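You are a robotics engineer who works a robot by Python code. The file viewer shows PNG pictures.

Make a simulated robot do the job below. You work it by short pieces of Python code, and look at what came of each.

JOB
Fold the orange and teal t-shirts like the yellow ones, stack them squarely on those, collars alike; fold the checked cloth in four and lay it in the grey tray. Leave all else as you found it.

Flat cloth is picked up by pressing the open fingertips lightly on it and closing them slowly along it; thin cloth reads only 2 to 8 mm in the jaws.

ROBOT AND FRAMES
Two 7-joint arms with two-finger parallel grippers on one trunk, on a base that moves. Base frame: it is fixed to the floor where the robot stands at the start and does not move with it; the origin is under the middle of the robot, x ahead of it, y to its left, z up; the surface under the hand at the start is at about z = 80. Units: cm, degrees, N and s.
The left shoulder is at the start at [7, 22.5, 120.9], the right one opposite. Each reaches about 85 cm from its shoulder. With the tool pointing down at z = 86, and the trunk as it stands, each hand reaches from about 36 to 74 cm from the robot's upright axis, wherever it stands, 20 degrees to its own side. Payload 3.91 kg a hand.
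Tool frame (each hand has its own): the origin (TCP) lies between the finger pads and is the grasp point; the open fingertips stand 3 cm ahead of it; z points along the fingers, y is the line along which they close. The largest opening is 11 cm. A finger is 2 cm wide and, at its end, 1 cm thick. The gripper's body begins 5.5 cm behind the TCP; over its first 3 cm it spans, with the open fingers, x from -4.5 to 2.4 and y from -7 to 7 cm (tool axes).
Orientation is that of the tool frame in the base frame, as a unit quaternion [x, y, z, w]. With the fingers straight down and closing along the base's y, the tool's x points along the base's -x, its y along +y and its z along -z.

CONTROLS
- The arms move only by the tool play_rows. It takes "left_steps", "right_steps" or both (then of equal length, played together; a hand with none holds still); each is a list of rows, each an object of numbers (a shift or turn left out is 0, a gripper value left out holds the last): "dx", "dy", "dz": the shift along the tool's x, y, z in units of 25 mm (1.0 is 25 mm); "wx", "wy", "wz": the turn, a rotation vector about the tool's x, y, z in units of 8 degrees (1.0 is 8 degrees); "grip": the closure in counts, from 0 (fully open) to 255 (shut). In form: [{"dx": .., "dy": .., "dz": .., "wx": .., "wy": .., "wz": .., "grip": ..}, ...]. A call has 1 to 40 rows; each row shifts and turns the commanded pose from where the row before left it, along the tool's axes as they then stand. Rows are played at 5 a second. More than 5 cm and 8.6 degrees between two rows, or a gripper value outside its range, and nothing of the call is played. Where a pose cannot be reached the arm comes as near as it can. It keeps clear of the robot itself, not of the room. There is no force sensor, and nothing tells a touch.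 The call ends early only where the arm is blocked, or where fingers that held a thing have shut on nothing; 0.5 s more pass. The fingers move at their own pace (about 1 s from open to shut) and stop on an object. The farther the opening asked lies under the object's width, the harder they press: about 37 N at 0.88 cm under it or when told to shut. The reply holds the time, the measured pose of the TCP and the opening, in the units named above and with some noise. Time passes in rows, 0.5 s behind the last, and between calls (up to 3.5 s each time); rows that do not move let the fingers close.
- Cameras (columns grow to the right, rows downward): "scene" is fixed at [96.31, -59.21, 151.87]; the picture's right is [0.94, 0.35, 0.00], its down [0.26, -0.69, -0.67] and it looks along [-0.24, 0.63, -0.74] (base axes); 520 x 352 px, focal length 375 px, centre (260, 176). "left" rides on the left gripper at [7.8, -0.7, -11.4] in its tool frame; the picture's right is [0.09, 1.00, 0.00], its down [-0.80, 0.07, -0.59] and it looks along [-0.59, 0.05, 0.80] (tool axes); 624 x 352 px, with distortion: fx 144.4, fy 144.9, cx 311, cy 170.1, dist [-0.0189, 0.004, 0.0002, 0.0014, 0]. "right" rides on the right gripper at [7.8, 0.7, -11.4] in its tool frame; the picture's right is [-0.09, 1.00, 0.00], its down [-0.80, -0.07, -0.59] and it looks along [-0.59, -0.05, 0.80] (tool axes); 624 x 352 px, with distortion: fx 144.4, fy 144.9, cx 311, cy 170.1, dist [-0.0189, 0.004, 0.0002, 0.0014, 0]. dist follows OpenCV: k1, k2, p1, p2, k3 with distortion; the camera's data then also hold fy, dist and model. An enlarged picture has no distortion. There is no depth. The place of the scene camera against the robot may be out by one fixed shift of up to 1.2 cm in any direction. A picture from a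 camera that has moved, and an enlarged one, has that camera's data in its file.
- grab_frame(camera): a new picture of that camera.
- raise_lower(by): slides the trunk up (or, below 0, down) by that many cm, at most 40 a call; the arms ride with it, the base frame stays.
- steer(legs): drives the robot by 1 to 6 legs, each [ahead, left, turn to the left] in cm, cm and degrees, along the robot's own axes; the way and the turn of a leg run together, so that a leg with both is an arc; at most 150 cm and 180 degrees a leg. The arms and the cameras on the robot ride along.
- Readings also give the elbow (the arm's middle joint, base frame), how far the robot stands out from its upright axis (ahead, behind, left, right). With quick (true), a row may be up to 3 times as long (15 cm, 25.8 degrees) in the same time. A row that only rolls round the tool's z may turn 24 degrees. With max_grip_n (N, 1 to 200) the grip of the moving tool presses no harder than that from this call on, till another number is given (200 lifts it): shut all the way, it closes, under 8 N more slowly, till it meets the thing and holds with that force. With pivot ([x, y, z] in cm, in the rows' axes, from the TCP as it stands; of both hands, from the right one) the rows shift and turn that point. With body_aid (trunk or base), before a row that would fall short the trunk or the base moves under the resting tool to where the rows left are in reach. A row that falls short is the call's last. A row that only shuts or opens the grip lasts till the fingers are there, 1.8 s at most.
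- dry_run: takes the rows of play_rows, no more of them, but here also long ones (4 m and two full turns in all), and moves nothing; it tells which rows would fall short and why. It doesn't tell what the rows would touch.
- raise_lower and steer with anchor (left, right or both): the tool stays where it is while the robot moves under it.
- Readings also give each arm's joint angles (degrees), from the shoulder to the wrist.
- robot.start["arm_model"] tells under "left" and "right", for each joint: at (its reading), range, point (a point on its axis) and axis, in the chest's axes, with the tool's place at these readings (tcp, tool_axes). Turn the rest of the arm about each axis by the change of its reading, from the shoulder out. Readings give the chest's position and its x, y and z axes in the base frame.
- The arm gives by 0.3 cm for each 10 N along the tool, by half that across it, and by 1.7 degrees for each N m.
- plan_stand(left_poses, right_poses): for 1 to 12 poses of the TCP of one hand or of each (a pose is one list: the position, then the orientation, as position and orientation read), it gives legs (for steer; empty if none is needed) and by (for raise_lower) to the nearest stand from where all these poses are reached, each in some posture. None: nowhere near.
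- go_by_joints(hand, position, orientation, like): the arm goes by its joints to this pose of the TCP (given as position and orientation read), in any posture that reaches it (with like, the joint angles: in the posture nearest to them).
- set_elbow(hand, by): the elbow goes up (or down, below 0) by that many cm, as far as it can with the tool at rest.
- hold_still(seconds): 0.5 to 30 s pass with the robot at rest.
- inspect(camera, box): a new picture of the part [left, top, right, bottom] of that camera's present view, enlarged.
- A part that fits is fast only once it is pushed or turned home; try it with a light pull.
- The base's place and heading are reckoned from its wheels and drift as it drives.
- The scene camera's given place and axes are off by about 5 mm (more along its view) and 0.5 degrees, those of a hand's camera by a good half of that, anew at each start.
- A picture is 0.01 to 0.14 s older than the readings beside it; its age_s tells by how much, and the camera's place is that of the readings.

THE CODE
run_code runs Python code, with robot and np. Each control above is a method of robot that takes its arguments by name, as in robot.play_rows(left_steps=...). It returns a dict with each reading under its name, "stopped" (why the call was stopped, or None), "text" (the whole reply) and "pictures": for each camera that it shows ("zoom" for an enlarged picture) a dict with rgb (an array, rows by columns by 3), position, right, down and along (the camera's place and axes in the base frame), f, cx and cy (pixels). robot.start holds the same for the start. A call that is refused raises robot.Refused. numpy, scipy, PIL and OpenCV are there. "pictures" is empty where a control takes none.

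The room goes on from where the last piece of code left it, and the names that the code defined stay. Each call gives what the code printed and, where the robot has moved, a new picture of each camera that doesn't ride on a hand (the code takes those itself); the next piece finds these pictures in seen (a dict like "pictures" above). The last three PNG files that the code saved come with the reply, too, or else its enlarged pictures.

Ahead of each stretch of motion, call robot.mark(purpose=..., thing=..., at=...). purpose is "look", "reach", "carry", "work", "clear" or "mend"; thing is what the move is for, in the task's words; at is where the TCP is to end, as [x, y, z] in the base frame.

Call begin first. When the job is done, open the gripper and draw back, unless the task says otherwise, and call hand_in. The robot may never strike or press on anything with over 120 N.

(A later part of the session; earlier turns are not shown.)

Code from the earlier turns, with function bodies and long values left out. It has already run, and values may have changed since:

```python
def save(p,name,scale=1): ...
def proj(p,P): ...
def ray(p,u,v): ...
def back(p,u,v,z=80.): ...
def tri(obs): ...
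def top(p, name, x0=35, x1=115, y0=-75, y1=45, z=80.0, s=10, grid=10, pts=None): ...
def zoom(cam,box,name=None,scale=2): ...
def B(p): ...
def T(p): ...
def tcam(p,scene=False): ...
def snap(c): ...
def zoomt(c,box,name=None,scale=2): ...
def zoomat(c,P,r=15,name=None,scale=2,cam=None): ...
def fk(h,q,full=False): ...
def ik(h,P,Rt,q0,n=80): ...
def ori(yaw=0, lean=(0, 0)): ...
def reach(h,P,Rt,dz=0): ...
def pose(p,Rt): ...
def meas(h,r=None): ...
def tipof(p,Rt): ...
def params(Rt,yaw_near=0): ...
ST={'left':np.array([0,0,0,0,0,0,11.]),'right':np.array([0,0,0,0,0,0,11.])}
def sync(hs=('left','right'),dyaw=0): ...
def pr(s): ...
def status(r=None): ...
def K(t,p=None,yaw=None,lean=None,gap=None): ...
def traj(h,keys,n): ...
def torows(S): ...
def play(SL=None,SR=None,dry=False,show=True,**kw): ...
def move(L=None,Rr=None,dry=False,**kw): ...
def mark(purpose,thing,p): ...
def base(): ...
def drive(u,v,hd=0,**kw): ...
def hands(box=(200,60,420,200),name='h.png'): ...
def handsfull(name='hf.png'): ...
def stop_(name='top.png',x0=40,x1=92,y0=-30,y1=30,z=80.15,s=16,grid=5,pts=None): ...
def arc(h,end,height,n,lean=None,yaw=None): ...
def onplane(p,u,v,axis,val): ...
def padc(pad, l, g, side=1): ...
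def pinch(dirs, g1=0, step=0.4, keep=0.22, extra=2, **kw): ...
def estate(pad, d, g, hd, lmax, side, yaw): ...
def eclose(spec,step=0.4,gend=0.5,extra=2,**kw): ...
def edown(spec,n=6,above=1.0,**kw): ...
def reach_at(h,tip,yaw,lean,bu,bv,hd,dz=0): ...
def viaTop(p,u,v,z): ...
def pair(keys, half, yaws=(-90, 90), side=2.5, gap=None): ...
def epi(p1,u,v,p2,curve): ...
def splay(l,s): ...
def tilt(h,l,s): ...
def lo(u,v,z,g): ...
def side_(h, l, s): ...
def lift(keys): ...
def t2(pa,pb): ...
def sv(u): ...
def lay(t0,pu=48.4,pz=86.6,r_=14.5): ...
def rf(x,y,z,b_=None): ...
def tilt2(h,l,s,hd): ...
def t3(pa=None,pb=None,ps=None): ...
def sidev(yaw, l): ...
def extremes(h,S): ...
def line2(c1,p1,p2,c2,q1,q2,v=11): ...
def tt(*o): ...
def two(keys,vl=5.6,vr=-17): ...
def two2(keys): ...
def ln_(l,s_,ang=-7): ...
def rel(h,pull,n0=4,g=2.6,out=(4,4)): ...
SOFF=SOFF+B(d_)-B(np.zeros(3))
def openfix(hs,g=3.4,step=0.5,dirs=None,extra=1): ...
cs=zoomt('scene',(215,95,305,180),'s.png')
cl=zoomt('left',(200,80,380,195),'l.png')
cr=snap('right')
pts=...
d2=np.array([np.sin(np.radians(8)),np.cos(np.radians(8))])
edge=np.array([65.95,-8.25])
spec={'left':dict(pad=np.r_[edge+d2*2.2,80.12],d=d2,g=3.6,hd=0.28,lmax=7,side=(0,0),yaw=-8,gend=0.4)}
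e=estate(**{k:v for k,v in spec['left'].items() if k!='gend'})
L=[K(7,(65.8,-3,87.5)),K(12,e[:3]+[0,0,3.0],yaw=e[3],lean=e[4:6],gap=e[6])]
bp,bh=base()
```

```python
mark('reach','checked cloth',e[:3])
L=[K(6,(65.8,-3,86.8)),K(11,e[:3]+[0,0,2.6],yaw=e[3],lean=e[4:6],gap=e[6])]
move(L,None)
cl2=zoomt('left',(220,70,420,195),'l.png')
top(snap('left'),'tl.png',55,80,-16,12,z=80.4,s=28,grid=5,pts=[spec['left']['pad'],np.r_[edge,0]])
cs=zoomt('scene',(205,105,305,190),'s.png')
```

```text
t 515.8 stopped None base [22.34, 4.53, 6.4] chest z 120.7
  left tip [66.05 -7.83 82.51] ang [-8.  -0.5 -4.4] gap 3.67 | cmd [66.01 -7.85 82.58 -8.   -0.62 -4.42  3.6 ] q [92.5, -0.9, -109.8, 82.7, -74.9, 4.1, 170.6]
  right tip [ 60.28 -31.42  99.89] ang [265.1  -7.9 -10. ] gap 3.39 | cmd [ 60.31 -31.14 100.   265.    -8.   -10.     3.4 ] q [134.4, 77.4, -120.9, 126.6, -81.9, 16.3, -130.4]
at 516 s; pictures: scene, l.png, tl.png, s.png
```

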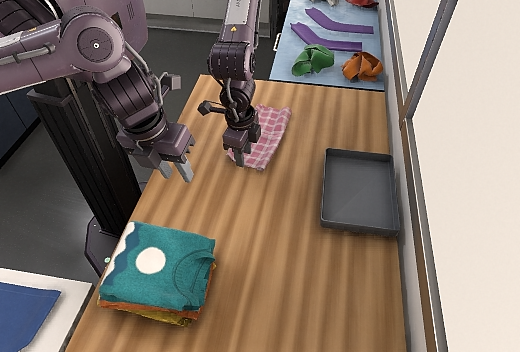

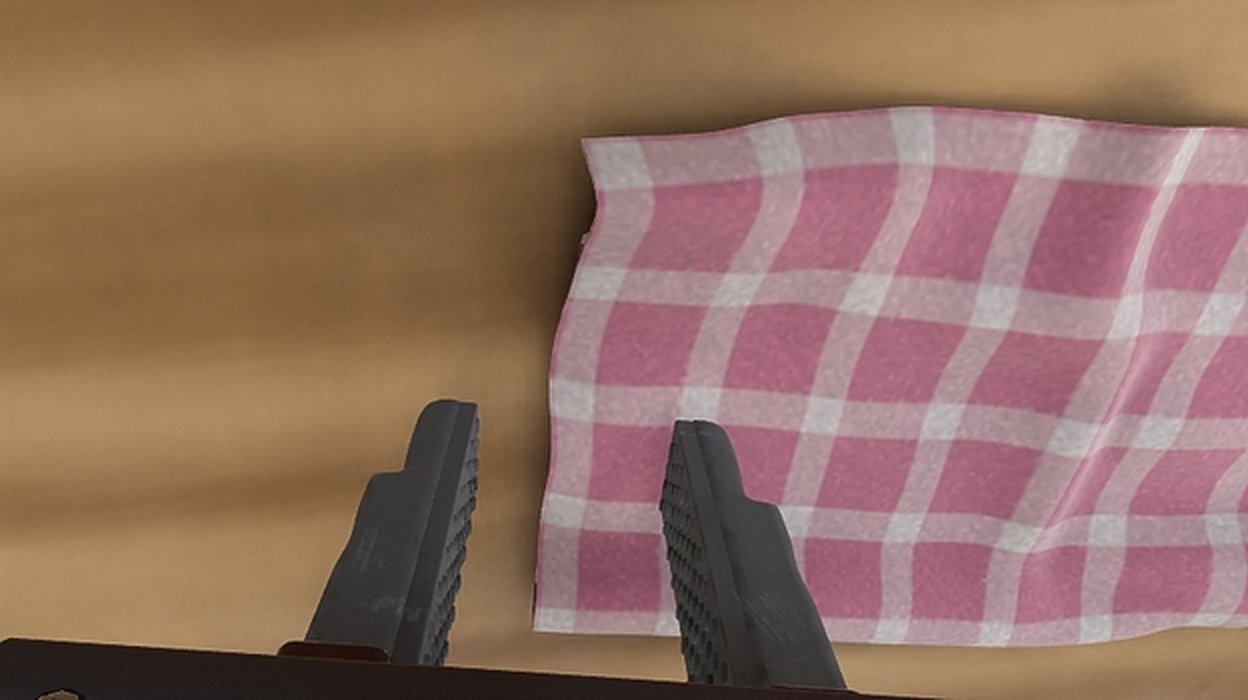

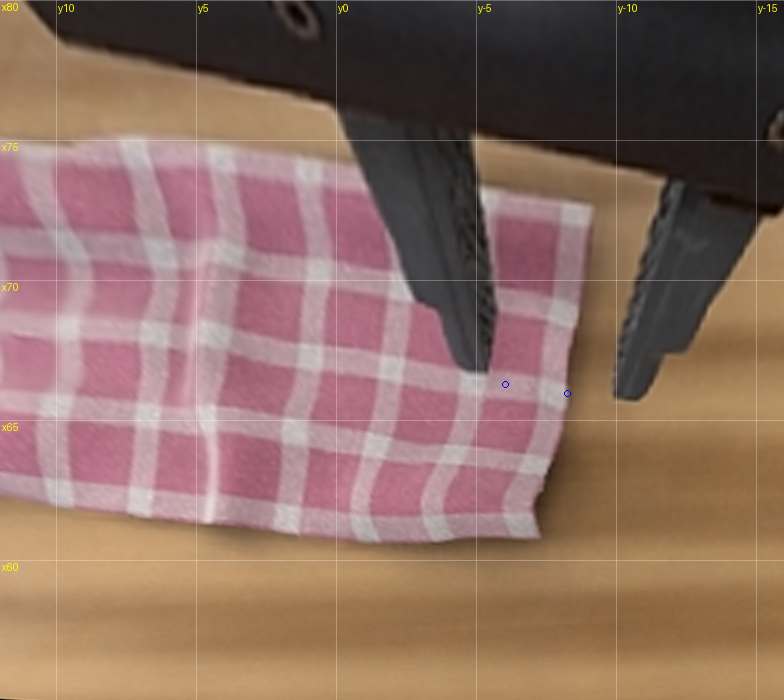

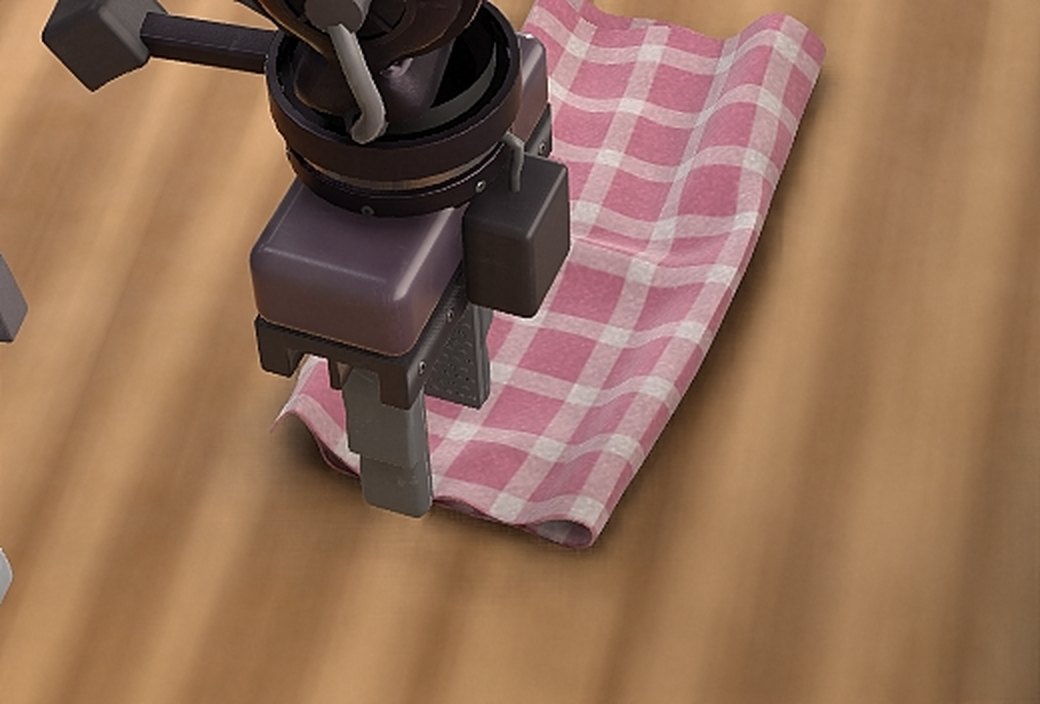

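```python
d2=np.array([np.sin(np.radians(9)),np.cos(np.radians(9))])
edge=np.array([66.25,-8.3])
spec={'left':dict(pad=np.r_[edge+d2*2.2,80.12],d=d2,g=3.6,hd=0.28,lmax=7,side=(0,0),yaw=-9,gend=0.4)}
mark('reach','checked cloth',spec['left']['pad'])
edown(spec,n=5,above=0.8)
eclose(spec)
cl2=zoomt('left',(220,70,420,195),'l.png')
cs=zoomt('scene',(205,105,305,190),'s.png')
```

```text
t 517.0 stopped None base [22.34, 4.53, 6.4] chest z 120.72
  left tip [66.33 -7.94 80.2 ] ang [-8.9 -0.5 -4.3] gap 3.67 | cmd [66.31 -7.9  79.98 -9.   -0.7  -4.41  3.6 ] q [90.0, -2.1, -111.7, 79.6, -72.9, 2.8, 168.1]
  right tip [ 60.2  -31.37  99.93] ang [265.1  -7.9 -10. ] gap 3.39 | cmd [ 60.31 -31.14 100.   265.    -8.   -10.     3.4 ] q [134.3, 77.4, -120.9, 126.6, -81.9, 16.3, -130.5]
t 519.3 stopped None base [22.34, 4.54, 6.4] chest z 120.7
  left tip [66.68 -6.34 80.4 ] ang [-9.  -1.  -6.9] gap 0.2 | cmd [66.56 -6.32 80.1  -9.   -1.1  -6.91  0.  ] q [90.6, -1.6, -112.3, 80.1, -74.8, 2.8, 167.9]
  right tip [ 60.25 -31.41  99.9 ] ang [265.1  -7.9 -10. ] gap 3.39 | cmd [ 60.31 -31.14 100.   265.    -8.   -10.     3.4 ] q [134.3, 77.3, -120.9, 126.5, -81.8, 16.3, -130.5]
at 519 s; pictures: scene, l.png, s.png
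```

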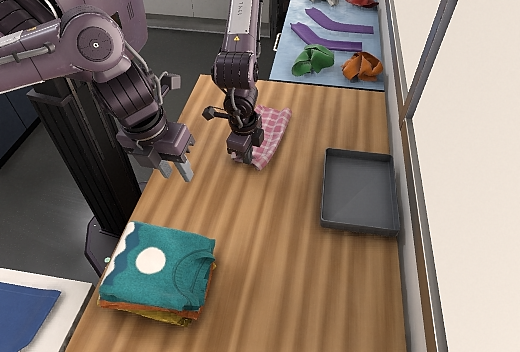

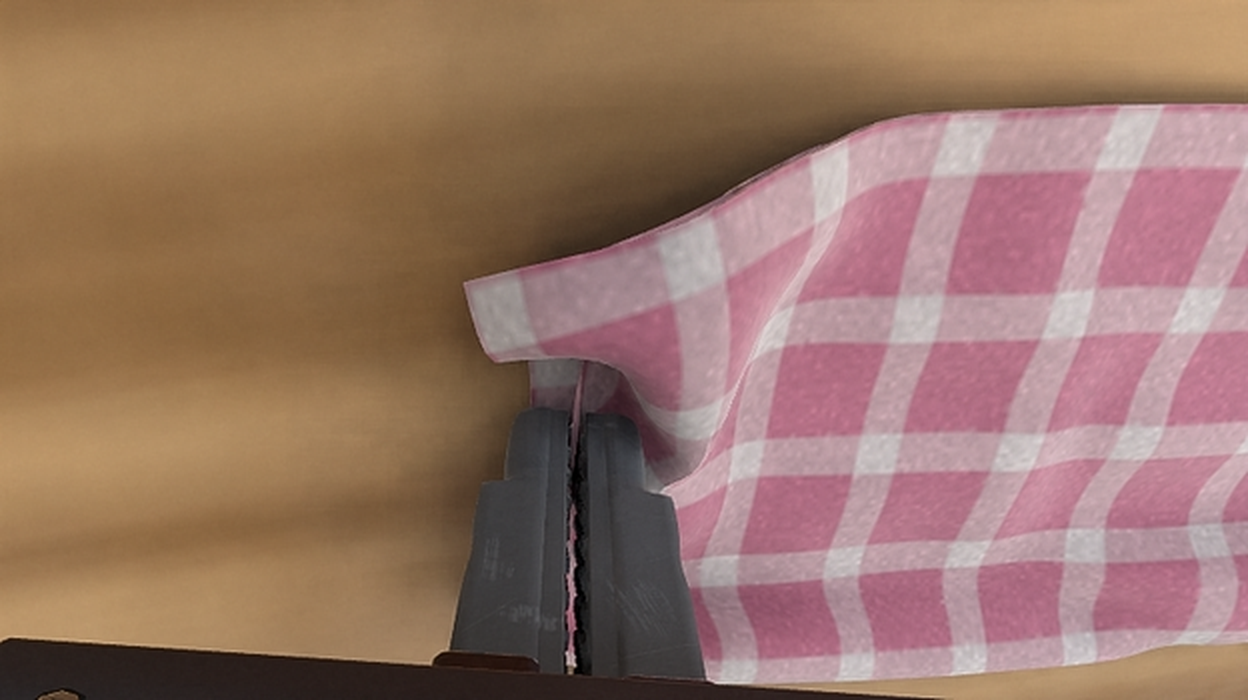

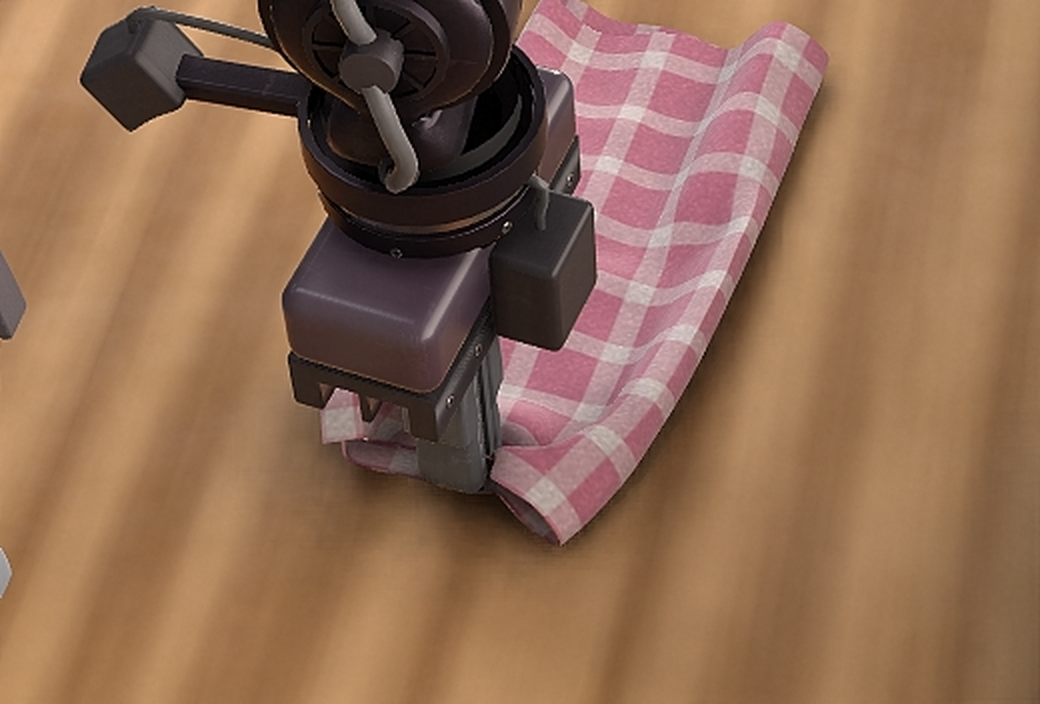

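```python
cl2=zoomt('left',(275,110,355,160),'l.png')
cs=zoomt('scene',(222,147,272,175),'s.png')
cr=zoomt('right',(200,0,460,100),'r.png')
```

```text
at 519 s; pictures: l.png, s.png, r.png
```

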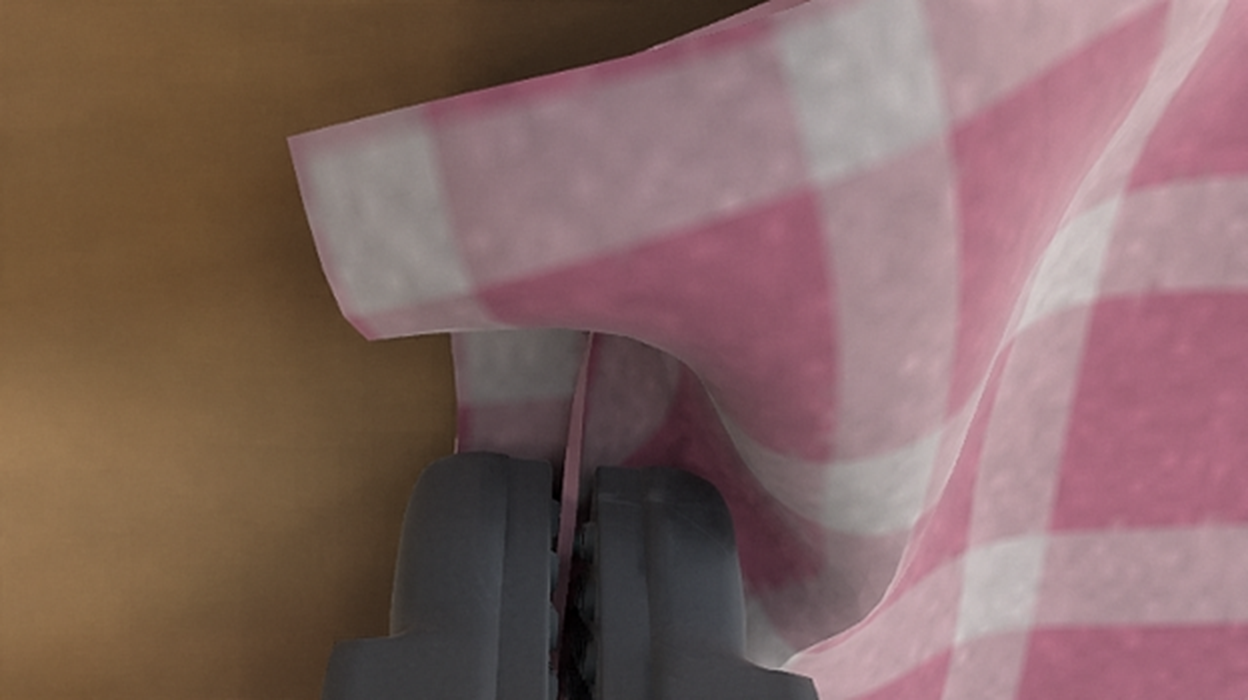

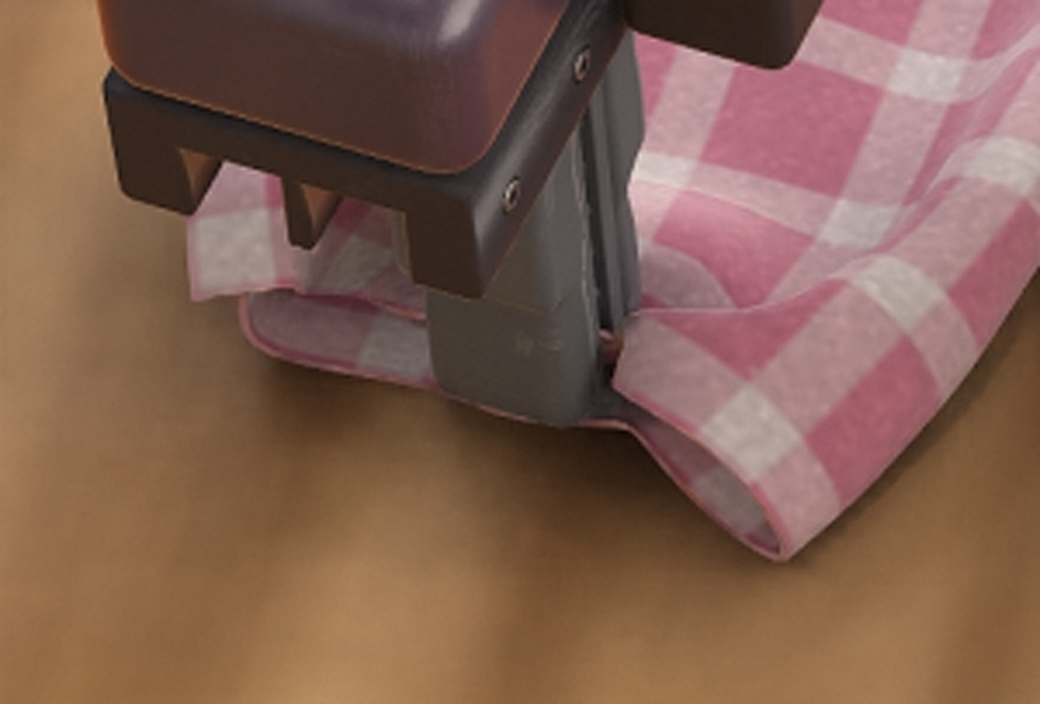

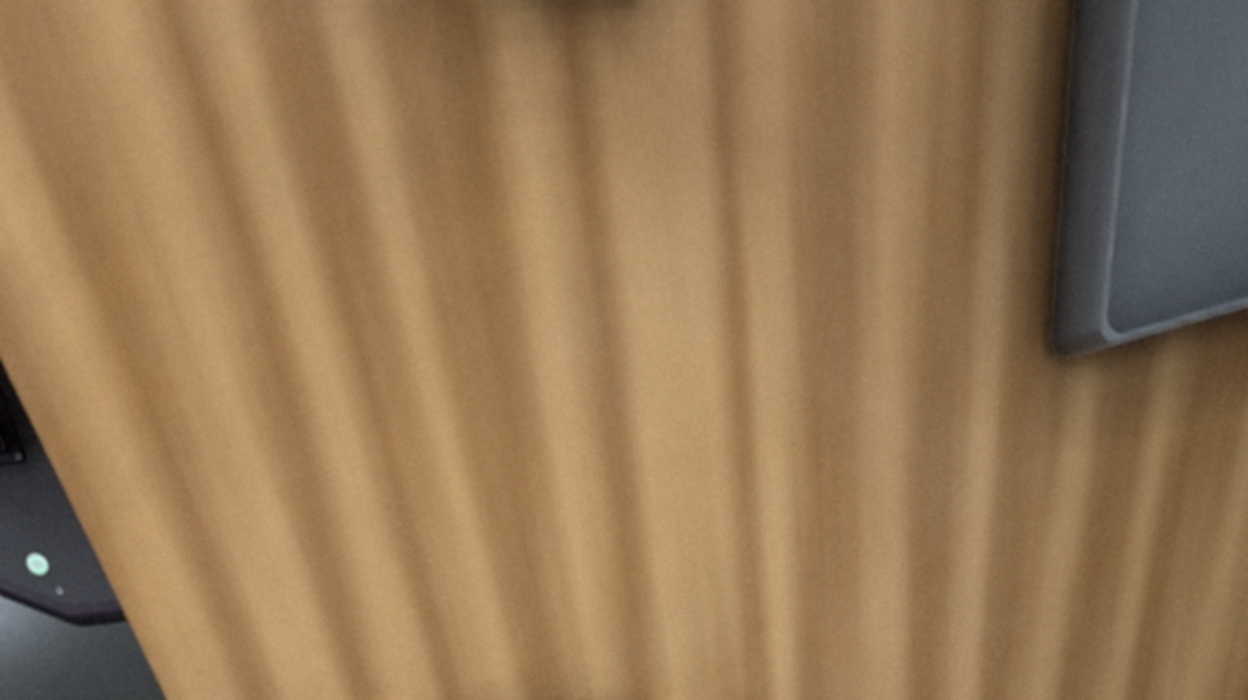

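```python
top(snap('left'),'tl.png',55,80,-16,20,z=80.4,s=28,grid=5,pts=[spec['left']['pad'],np.r_[edge,0]])
stop_('top.png',55,80,-16,22,s=26)
```

```text
at 519 s; pictures: tl.png, top.png
```

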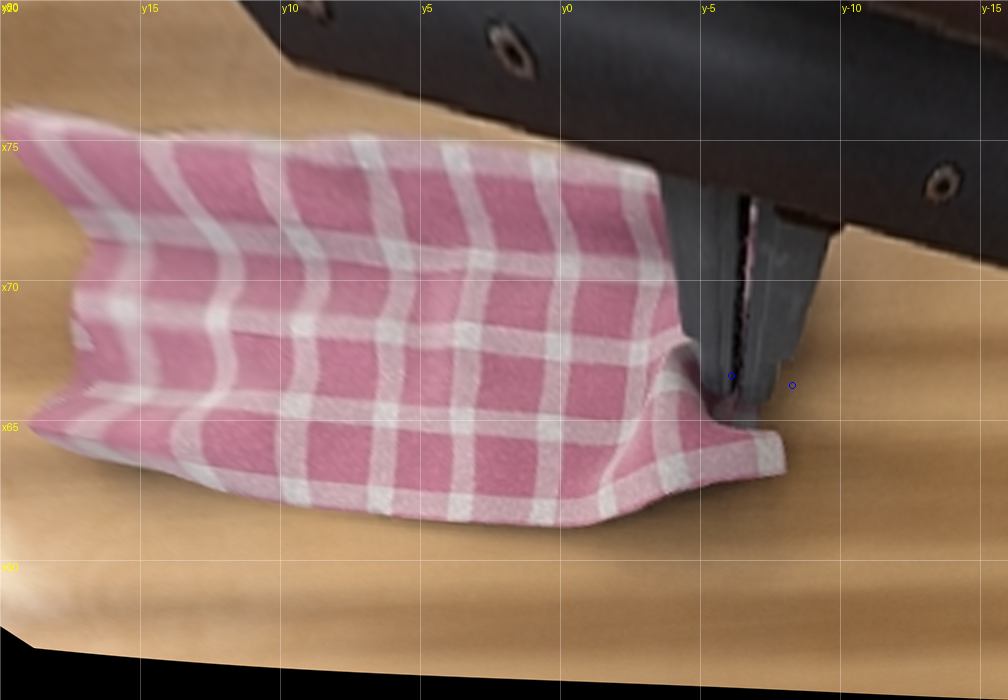

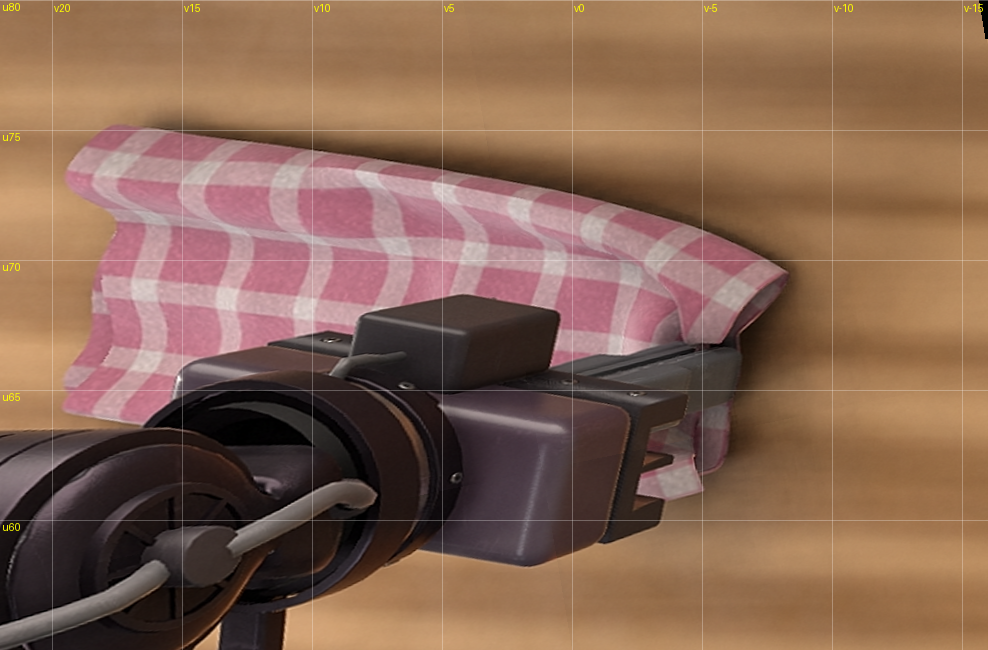

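```python
P0=ST['left'][:3].copy()
P1=P0-np.r_[d2*2.0,0]+[0,0,0.15]
mark('mend','checked cloth',P1)
L=[K(5,P1,lean=(0,-2),gap=0),K(6,P1,gap=0)]
move(L,None)
cl2=zoomt('left',(220,70,420,195),'l.png')
cs=zoomt('scene',(205,105,305,190),'s.png')
```

```text
t 520.8 stopped None base [22.34, 4.53, 6.4] chest z 120.7
  left tip [66.39 -8.27 80.42] ang [-8.9 -0.1 -2.4] gap 0.2 | cmd [66.25 -8.3  80.25 -9.    0.   -2.    0.  ] q [90.6, -0.7, -111.7, 80.9, -70.9, 3.5, 168.1]
  right tip [ 60.25 -31.41  99.9 ] ang [265.1  -7.9 -10. ] gap 3.39 | cmd [ 60.31 -31.14 100.   265.    -8.   -10.     3.4 ] q [134.3, 77.4, -120.9, 126.5, -81.9, 16.3, -130.5]
at 521 s; pictures: scene, l.png, s.png
```

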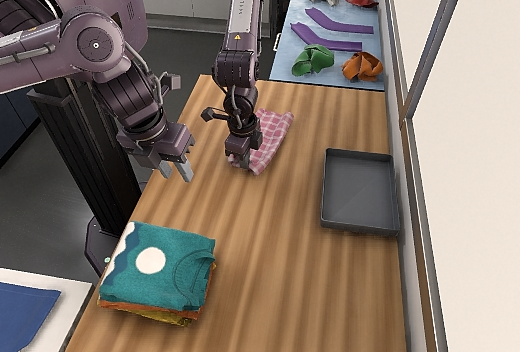

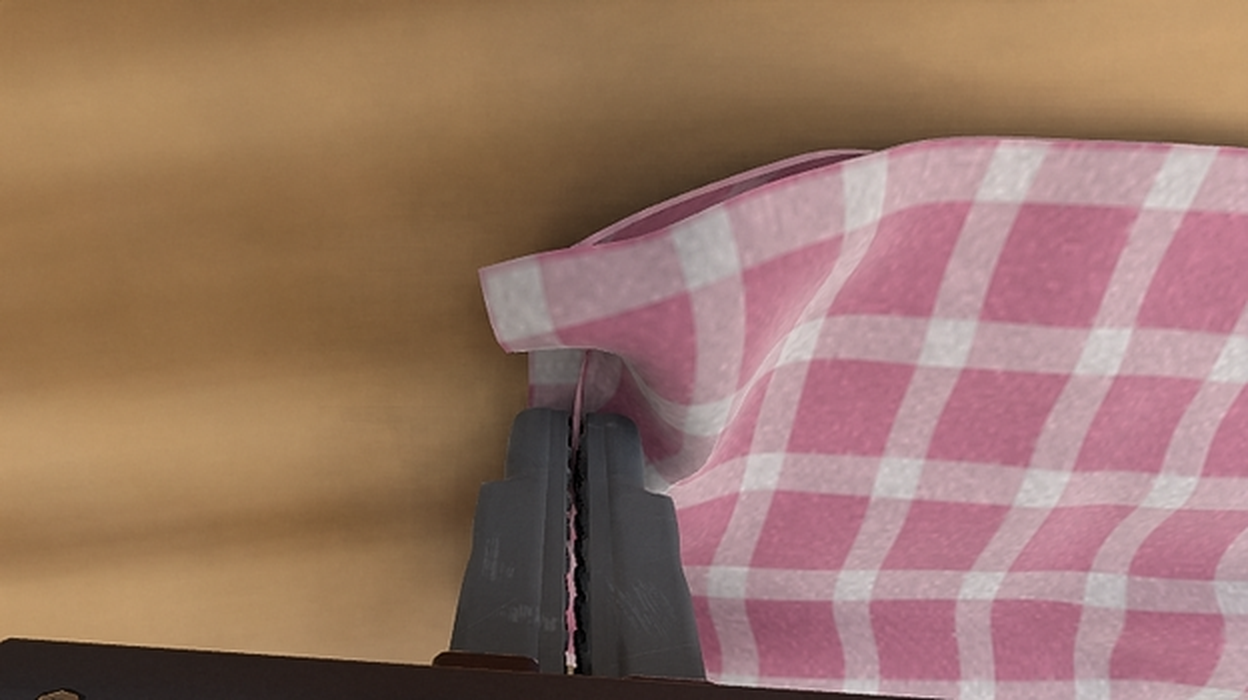

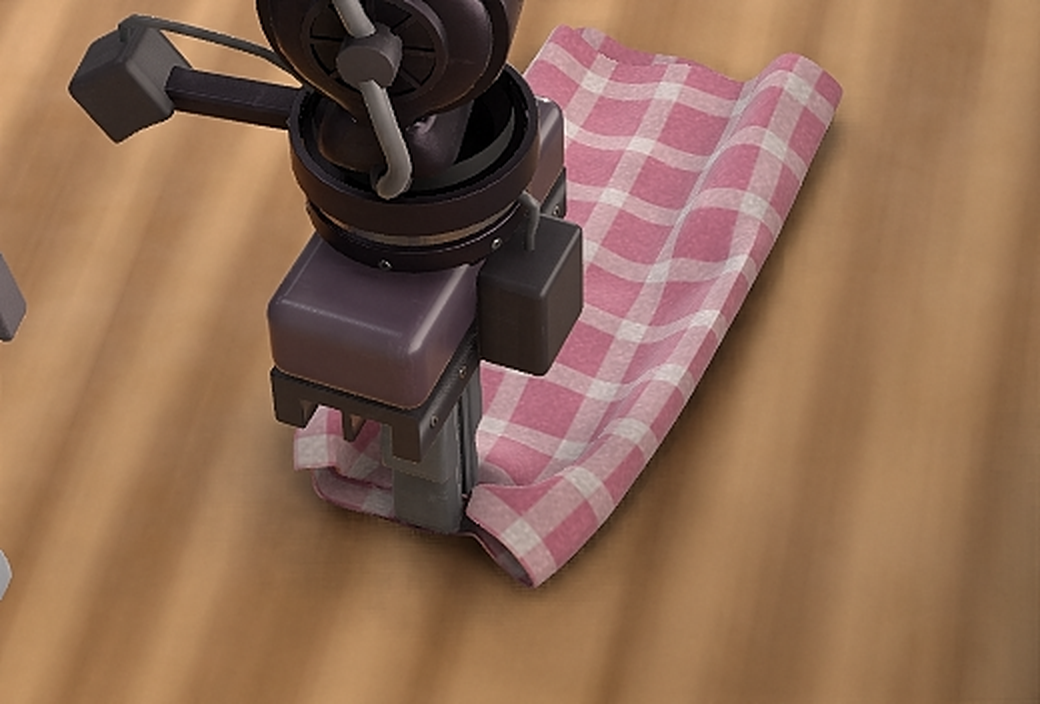

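```python
o=openfix(['left'],3.2,dirs={'left':-d2})
S=o['left']; S[1:,2]+=np.minimum(np.arange(1,len(S))*0.08,0.3)
mark('mend','checked cloth',S[-1,:3])
play(S,None)
cl2=zoomt('left',(220,70,420,195),'l.png')
cs=zoomt('scene',(205,105,305,190),'s.png')
```

```text
t 522.7 stopped None base [22.34, 4.53, 6.4] chest z 120.7
  left tip [66.07 -9.73 80.43] ang [-8.8  0.3 -2.3] gap 3.24 | cmd [66.03 -9.71 80.5  -9.    0.   -2.    3.2 ] q [90.0, -3.0, -111.1, 78.6, -71.4, 4.1, 168.3]
  right tip [ 60.27 -31.44  99.88] ang [265.1  -7.9 -10. ] gap 3.39 | cmd [ 60.31 -31.14 100.   265.    -8.   -10.     3.4 ] q [134.4, 77.4, -120.9, 126.6, -81.9, 16.3, -130.4]
at 523 s; pictures: scene, l.png, s.png
```

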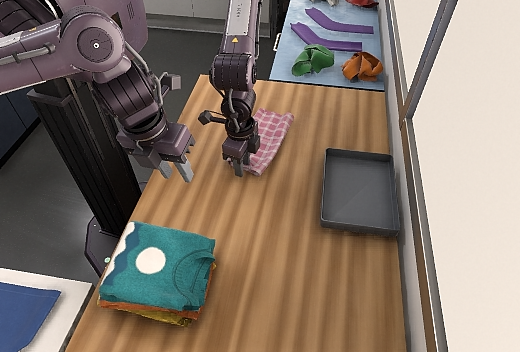

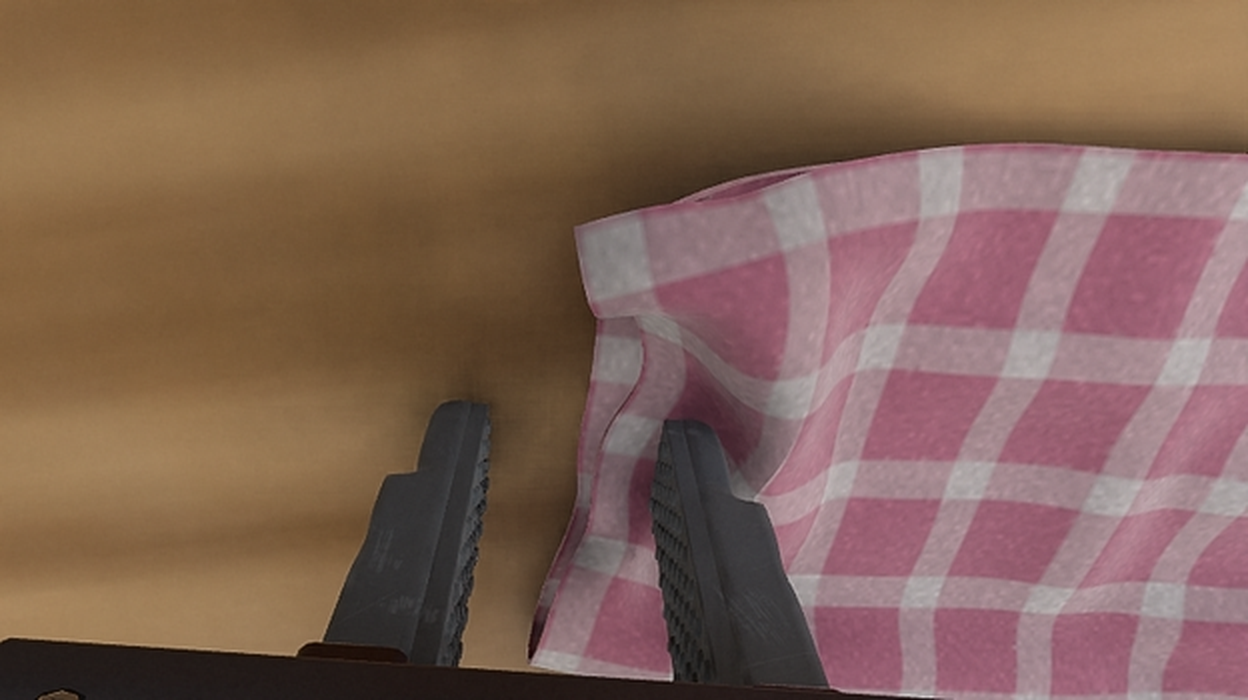

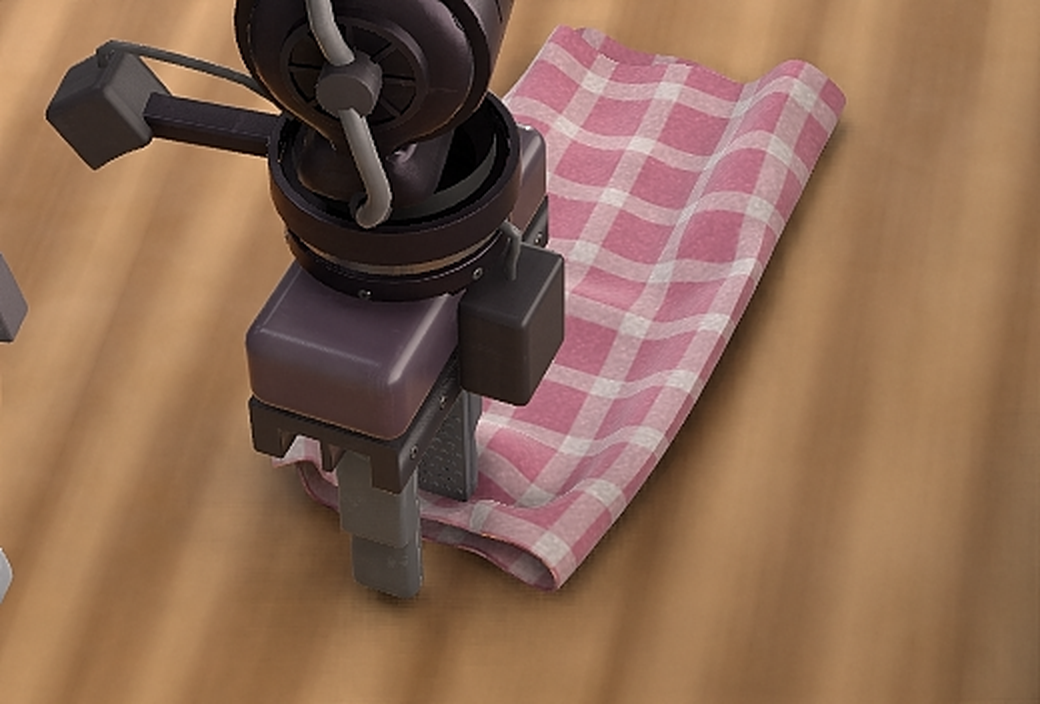

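```python
P0=ST['left'][:3].copy()
P1=P0+np.r_[d2*2.8,2.6]
mark('reach','checked cloth',P1-[0,0,2.8])
L=[K(3,P0+[0,-0.1,1.6]),K(7,P1,lean=(0,0),gap=3.2)]
move(L,None)
cl2=zoomt('left',(220,70,420,195),'l.png')
cs=zoomt('scene',(205,105,305,190),'s.png')
top(snap('left'),'tl.png',55,80,-16,20,z=80.4,s=28,grid=5)
```

```text
t 524.4 stopped None base [22.34, 4.53, 6.4] chest z 120.7
  left tip [66.53 -6.96 83.02] ang [-8.9 -0.1 -0.3] gap 3.24 | cmd [66.47 -6.94 83.1  -9.    0.    0.    3.2 ] q [92.5, 5.1, -108.4, 87.3, -72.1, 3.0, 168.3]
  right tip [ 60.28 -31.41  99.89] ang [265.1  -7.9 -10. ] gap 3.39 | cmd [ 60.31 -31.14 100.   265.    -8.   -10.     3.4 ] q [134.4, 77.4, -120.9, 126.6, -81.9, 16.3, -130.5]
at 524 s; pictures: scene, l.png, s.png, tl.png
```

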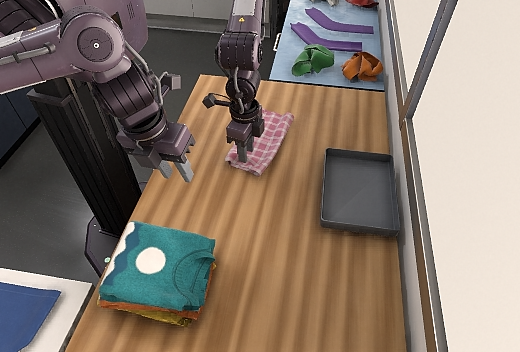

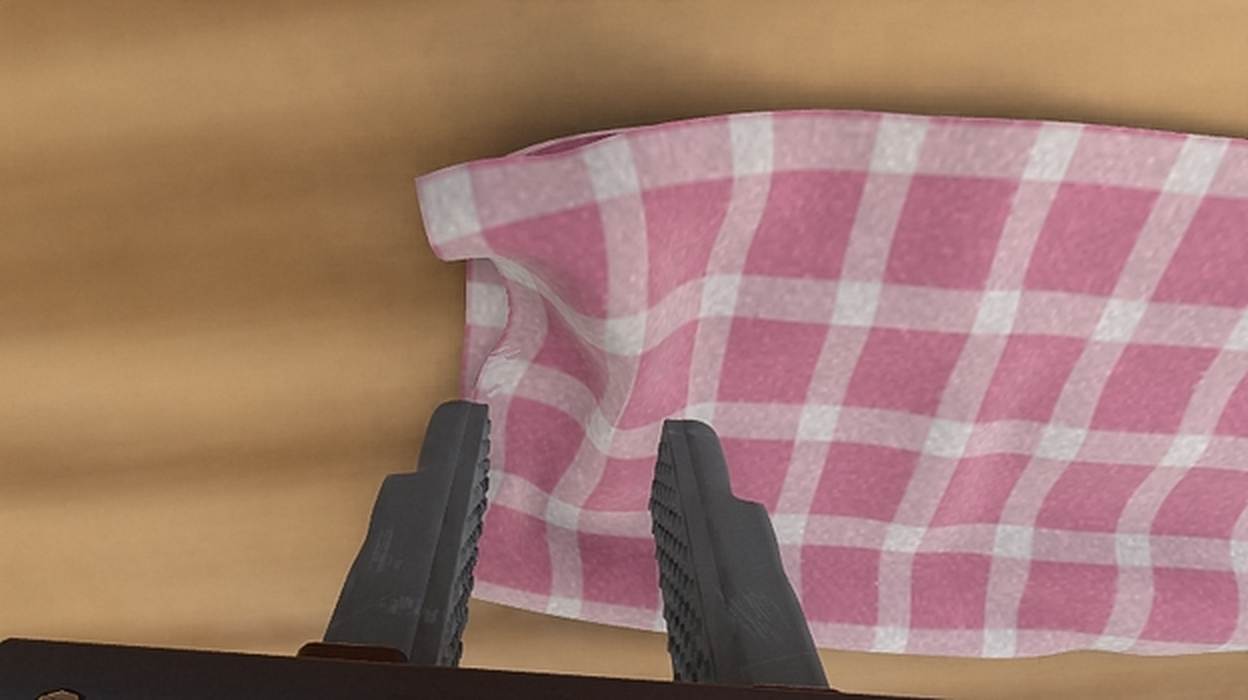

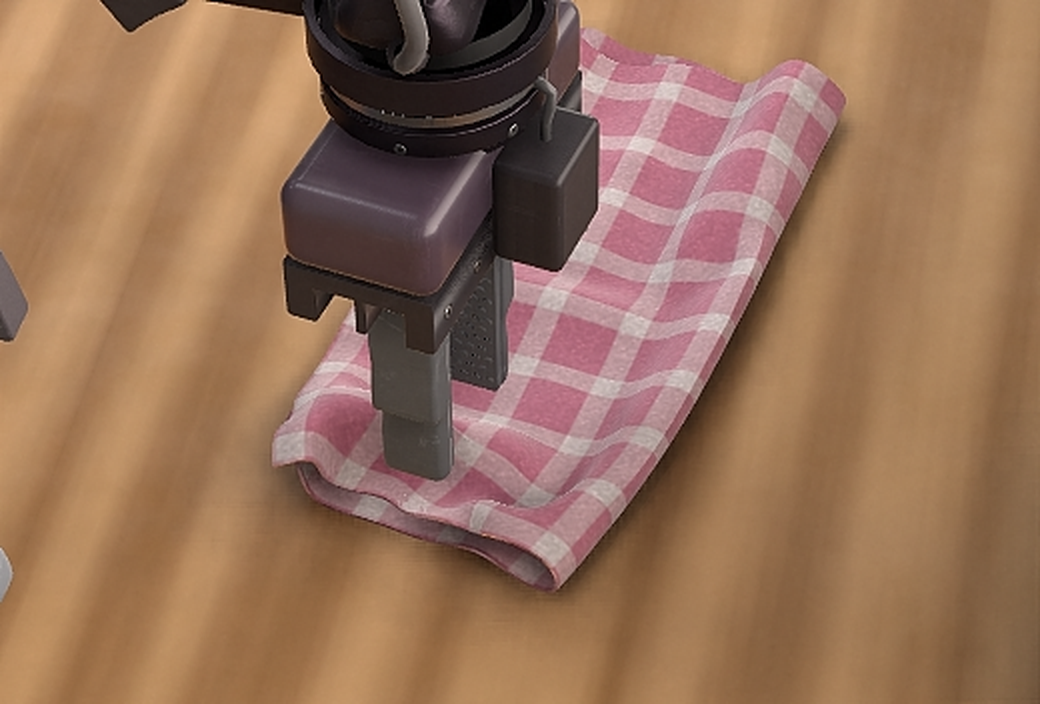

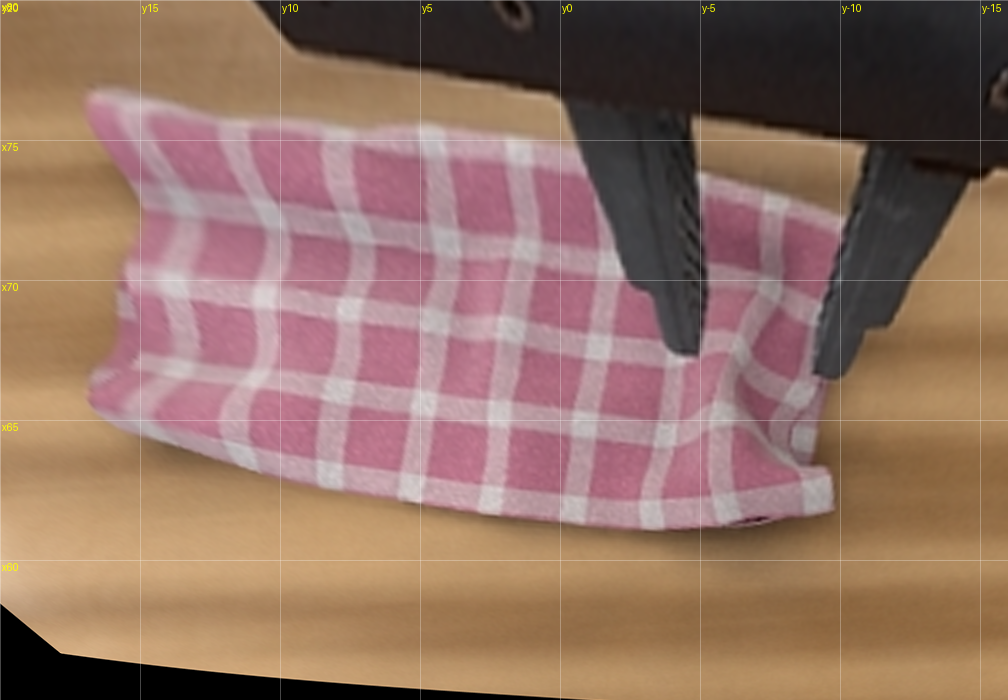

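```python
P1=np.array([66.85,-6.75,80.2])
mark('reach','checked cloth',P1)
move([K(3,P1+[0,0,0.9],gap=3.1,lean=(0,0.3)),K(6,P1)],None)
cl2=zoomt('left',(220,70,420,195),'l0.png')
```

```text
t 526.0 stopped None base [22.34, 4.53, 6.4] chest z 120.68
  left tip [66.95 -6.79 80.25] ang [-8.9 -0.1  0.1] gap 3.12 | cmd [66.85 -6.75 80.2  -9.    0.    0.3   3.1 ] q [90.3, 4.5, -111.3, 84.8, -68.7, 1.9, 166.6]
  right tip [ 60.26 -31.41  99.9 ] ang [265.1  -7.9 -10. ] gap 3.39 | cmd [ 60.31 -31.14 100.   265.    -8.   -10.     3.4 ] q [134.4, 77.4, -120.9, 126.6, -81.9, 16.4, -130.5]
at 526 s; pictures: scene, l0.png
```

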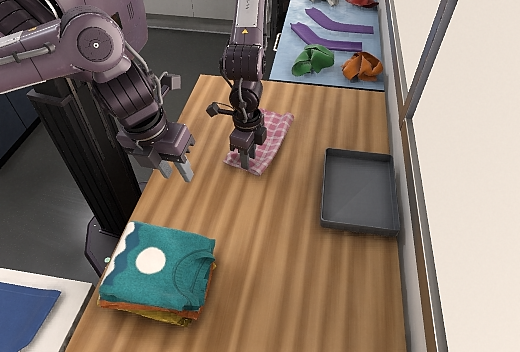

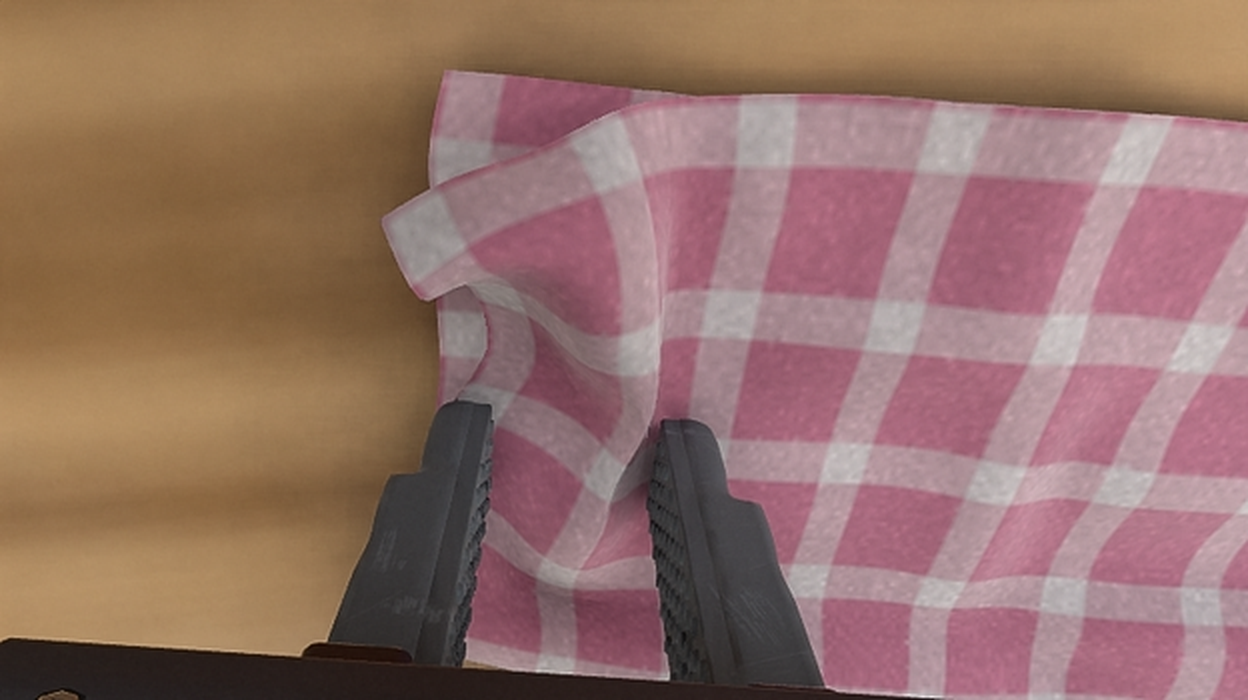

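```python
ST['left'][2]=80.2
mark('reach','checked cloth',P1+np.r_[d2*1.3,0])
pinch({'left':d2},step=0.35)
cl2=zoomt('left',(220,70,420,195),'l.png')
cs=zoomt('scene',(215,135,285,185),'s.png')
```

```text
t 528.8 stopped None base [22.34, 4.53, 6.4] chest z 120.68
  left tip [67.13 -5.48 80.26] ang [-9.   0.2  0.3] gap 0.23 | cmd [67.06 -5.44 80.2  -9.    0.    0.3   0.  ] q [90.4, 7.1, -111.3, 86.7, -68.4, 1.6, 165.8]
  right tip [ 60.26 -31.43  99.88] ang [265.1  -7.9 -10. ] gap 3.39 | cmd [ 60.31 -31.14 100.   265.    -8.   -10.     3.4 ] q [134.4, 77.4, -120.9, 126.6, -81.9, 16.4, -130.5]
at 529 s; pictures: scene, l.png, s.png
```

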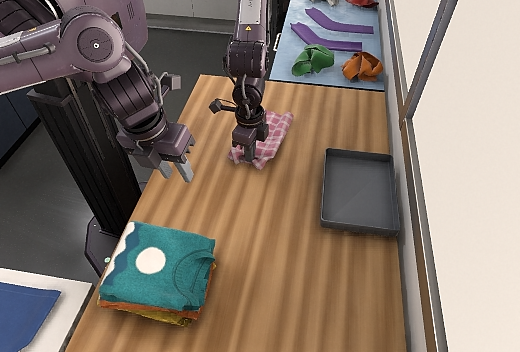

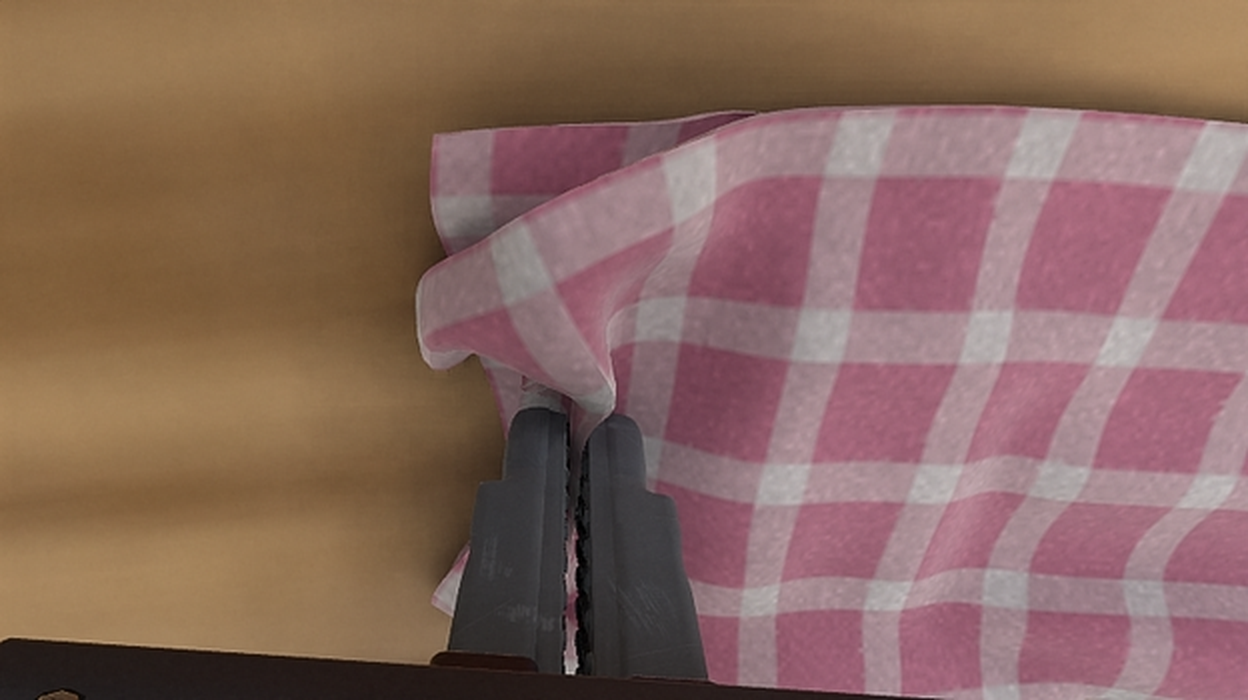

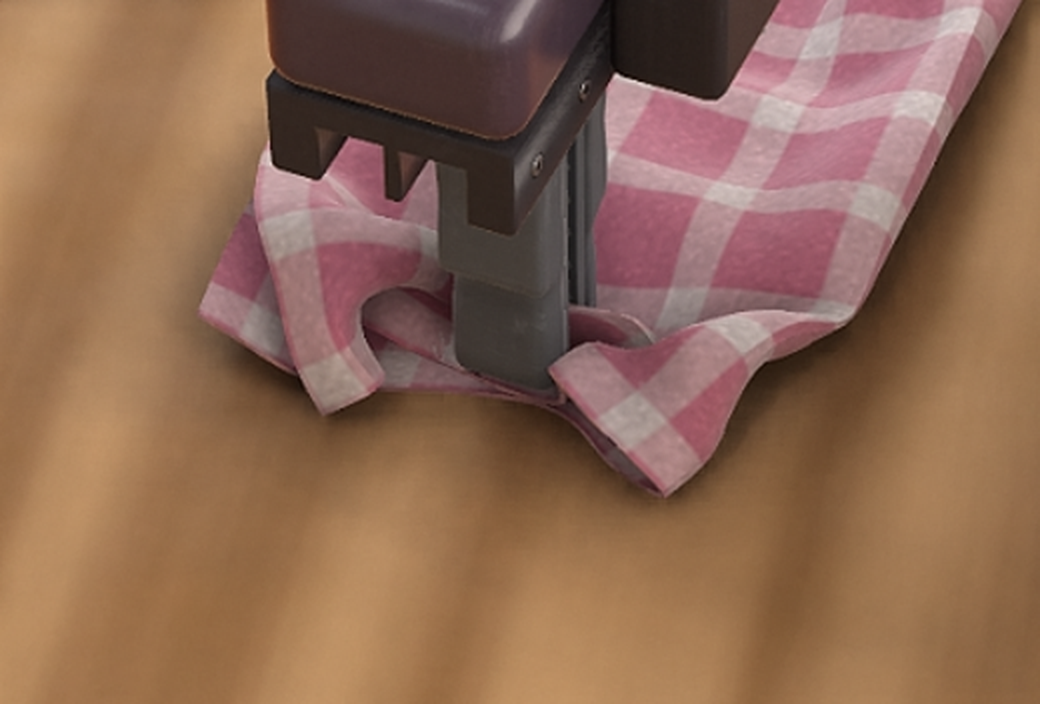

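```python
P0=ST['left'][:3].copy()
P1=P0+np.r_[d2*0.9,3.2]
mark('work','checked cloth',P1)
move([K(2,P0+np.r_[d2*0.1,1.0]),K(6,P1,lean=(0.5,4))],None)
cl2=zoomt('left',(220,70,420,195),'l.png')
cs=zoomt('scene',(215,125,295,185),'s.png')
```

```text
t 530.3 stopped None base [22.34, 4.53, 6.4] chest z 120.68
  left tip [67.27 -4.62 83.34] ang [-9.1  0.7  4.1] gap 0.23 | cmd [67.2  -4.55 83.4  -9.    0.5   4.    0.  ] q [92.7, 13.4, -108.0, 92.7, -68.5, 2.8, 165.1]
  right tip [ 60.28 -31.42  99.89] ang [265.1  -7.9 -10. ] gap 3.39 | cmd [ 60.31 -31.14 100.   265.    -8.   -10.     3.4 ] q [134.4, 77.5, -120.9, 126.6, -82.0, 16.4, -130.6]
at 530 s; pictures: scene, l.png, s.png
```

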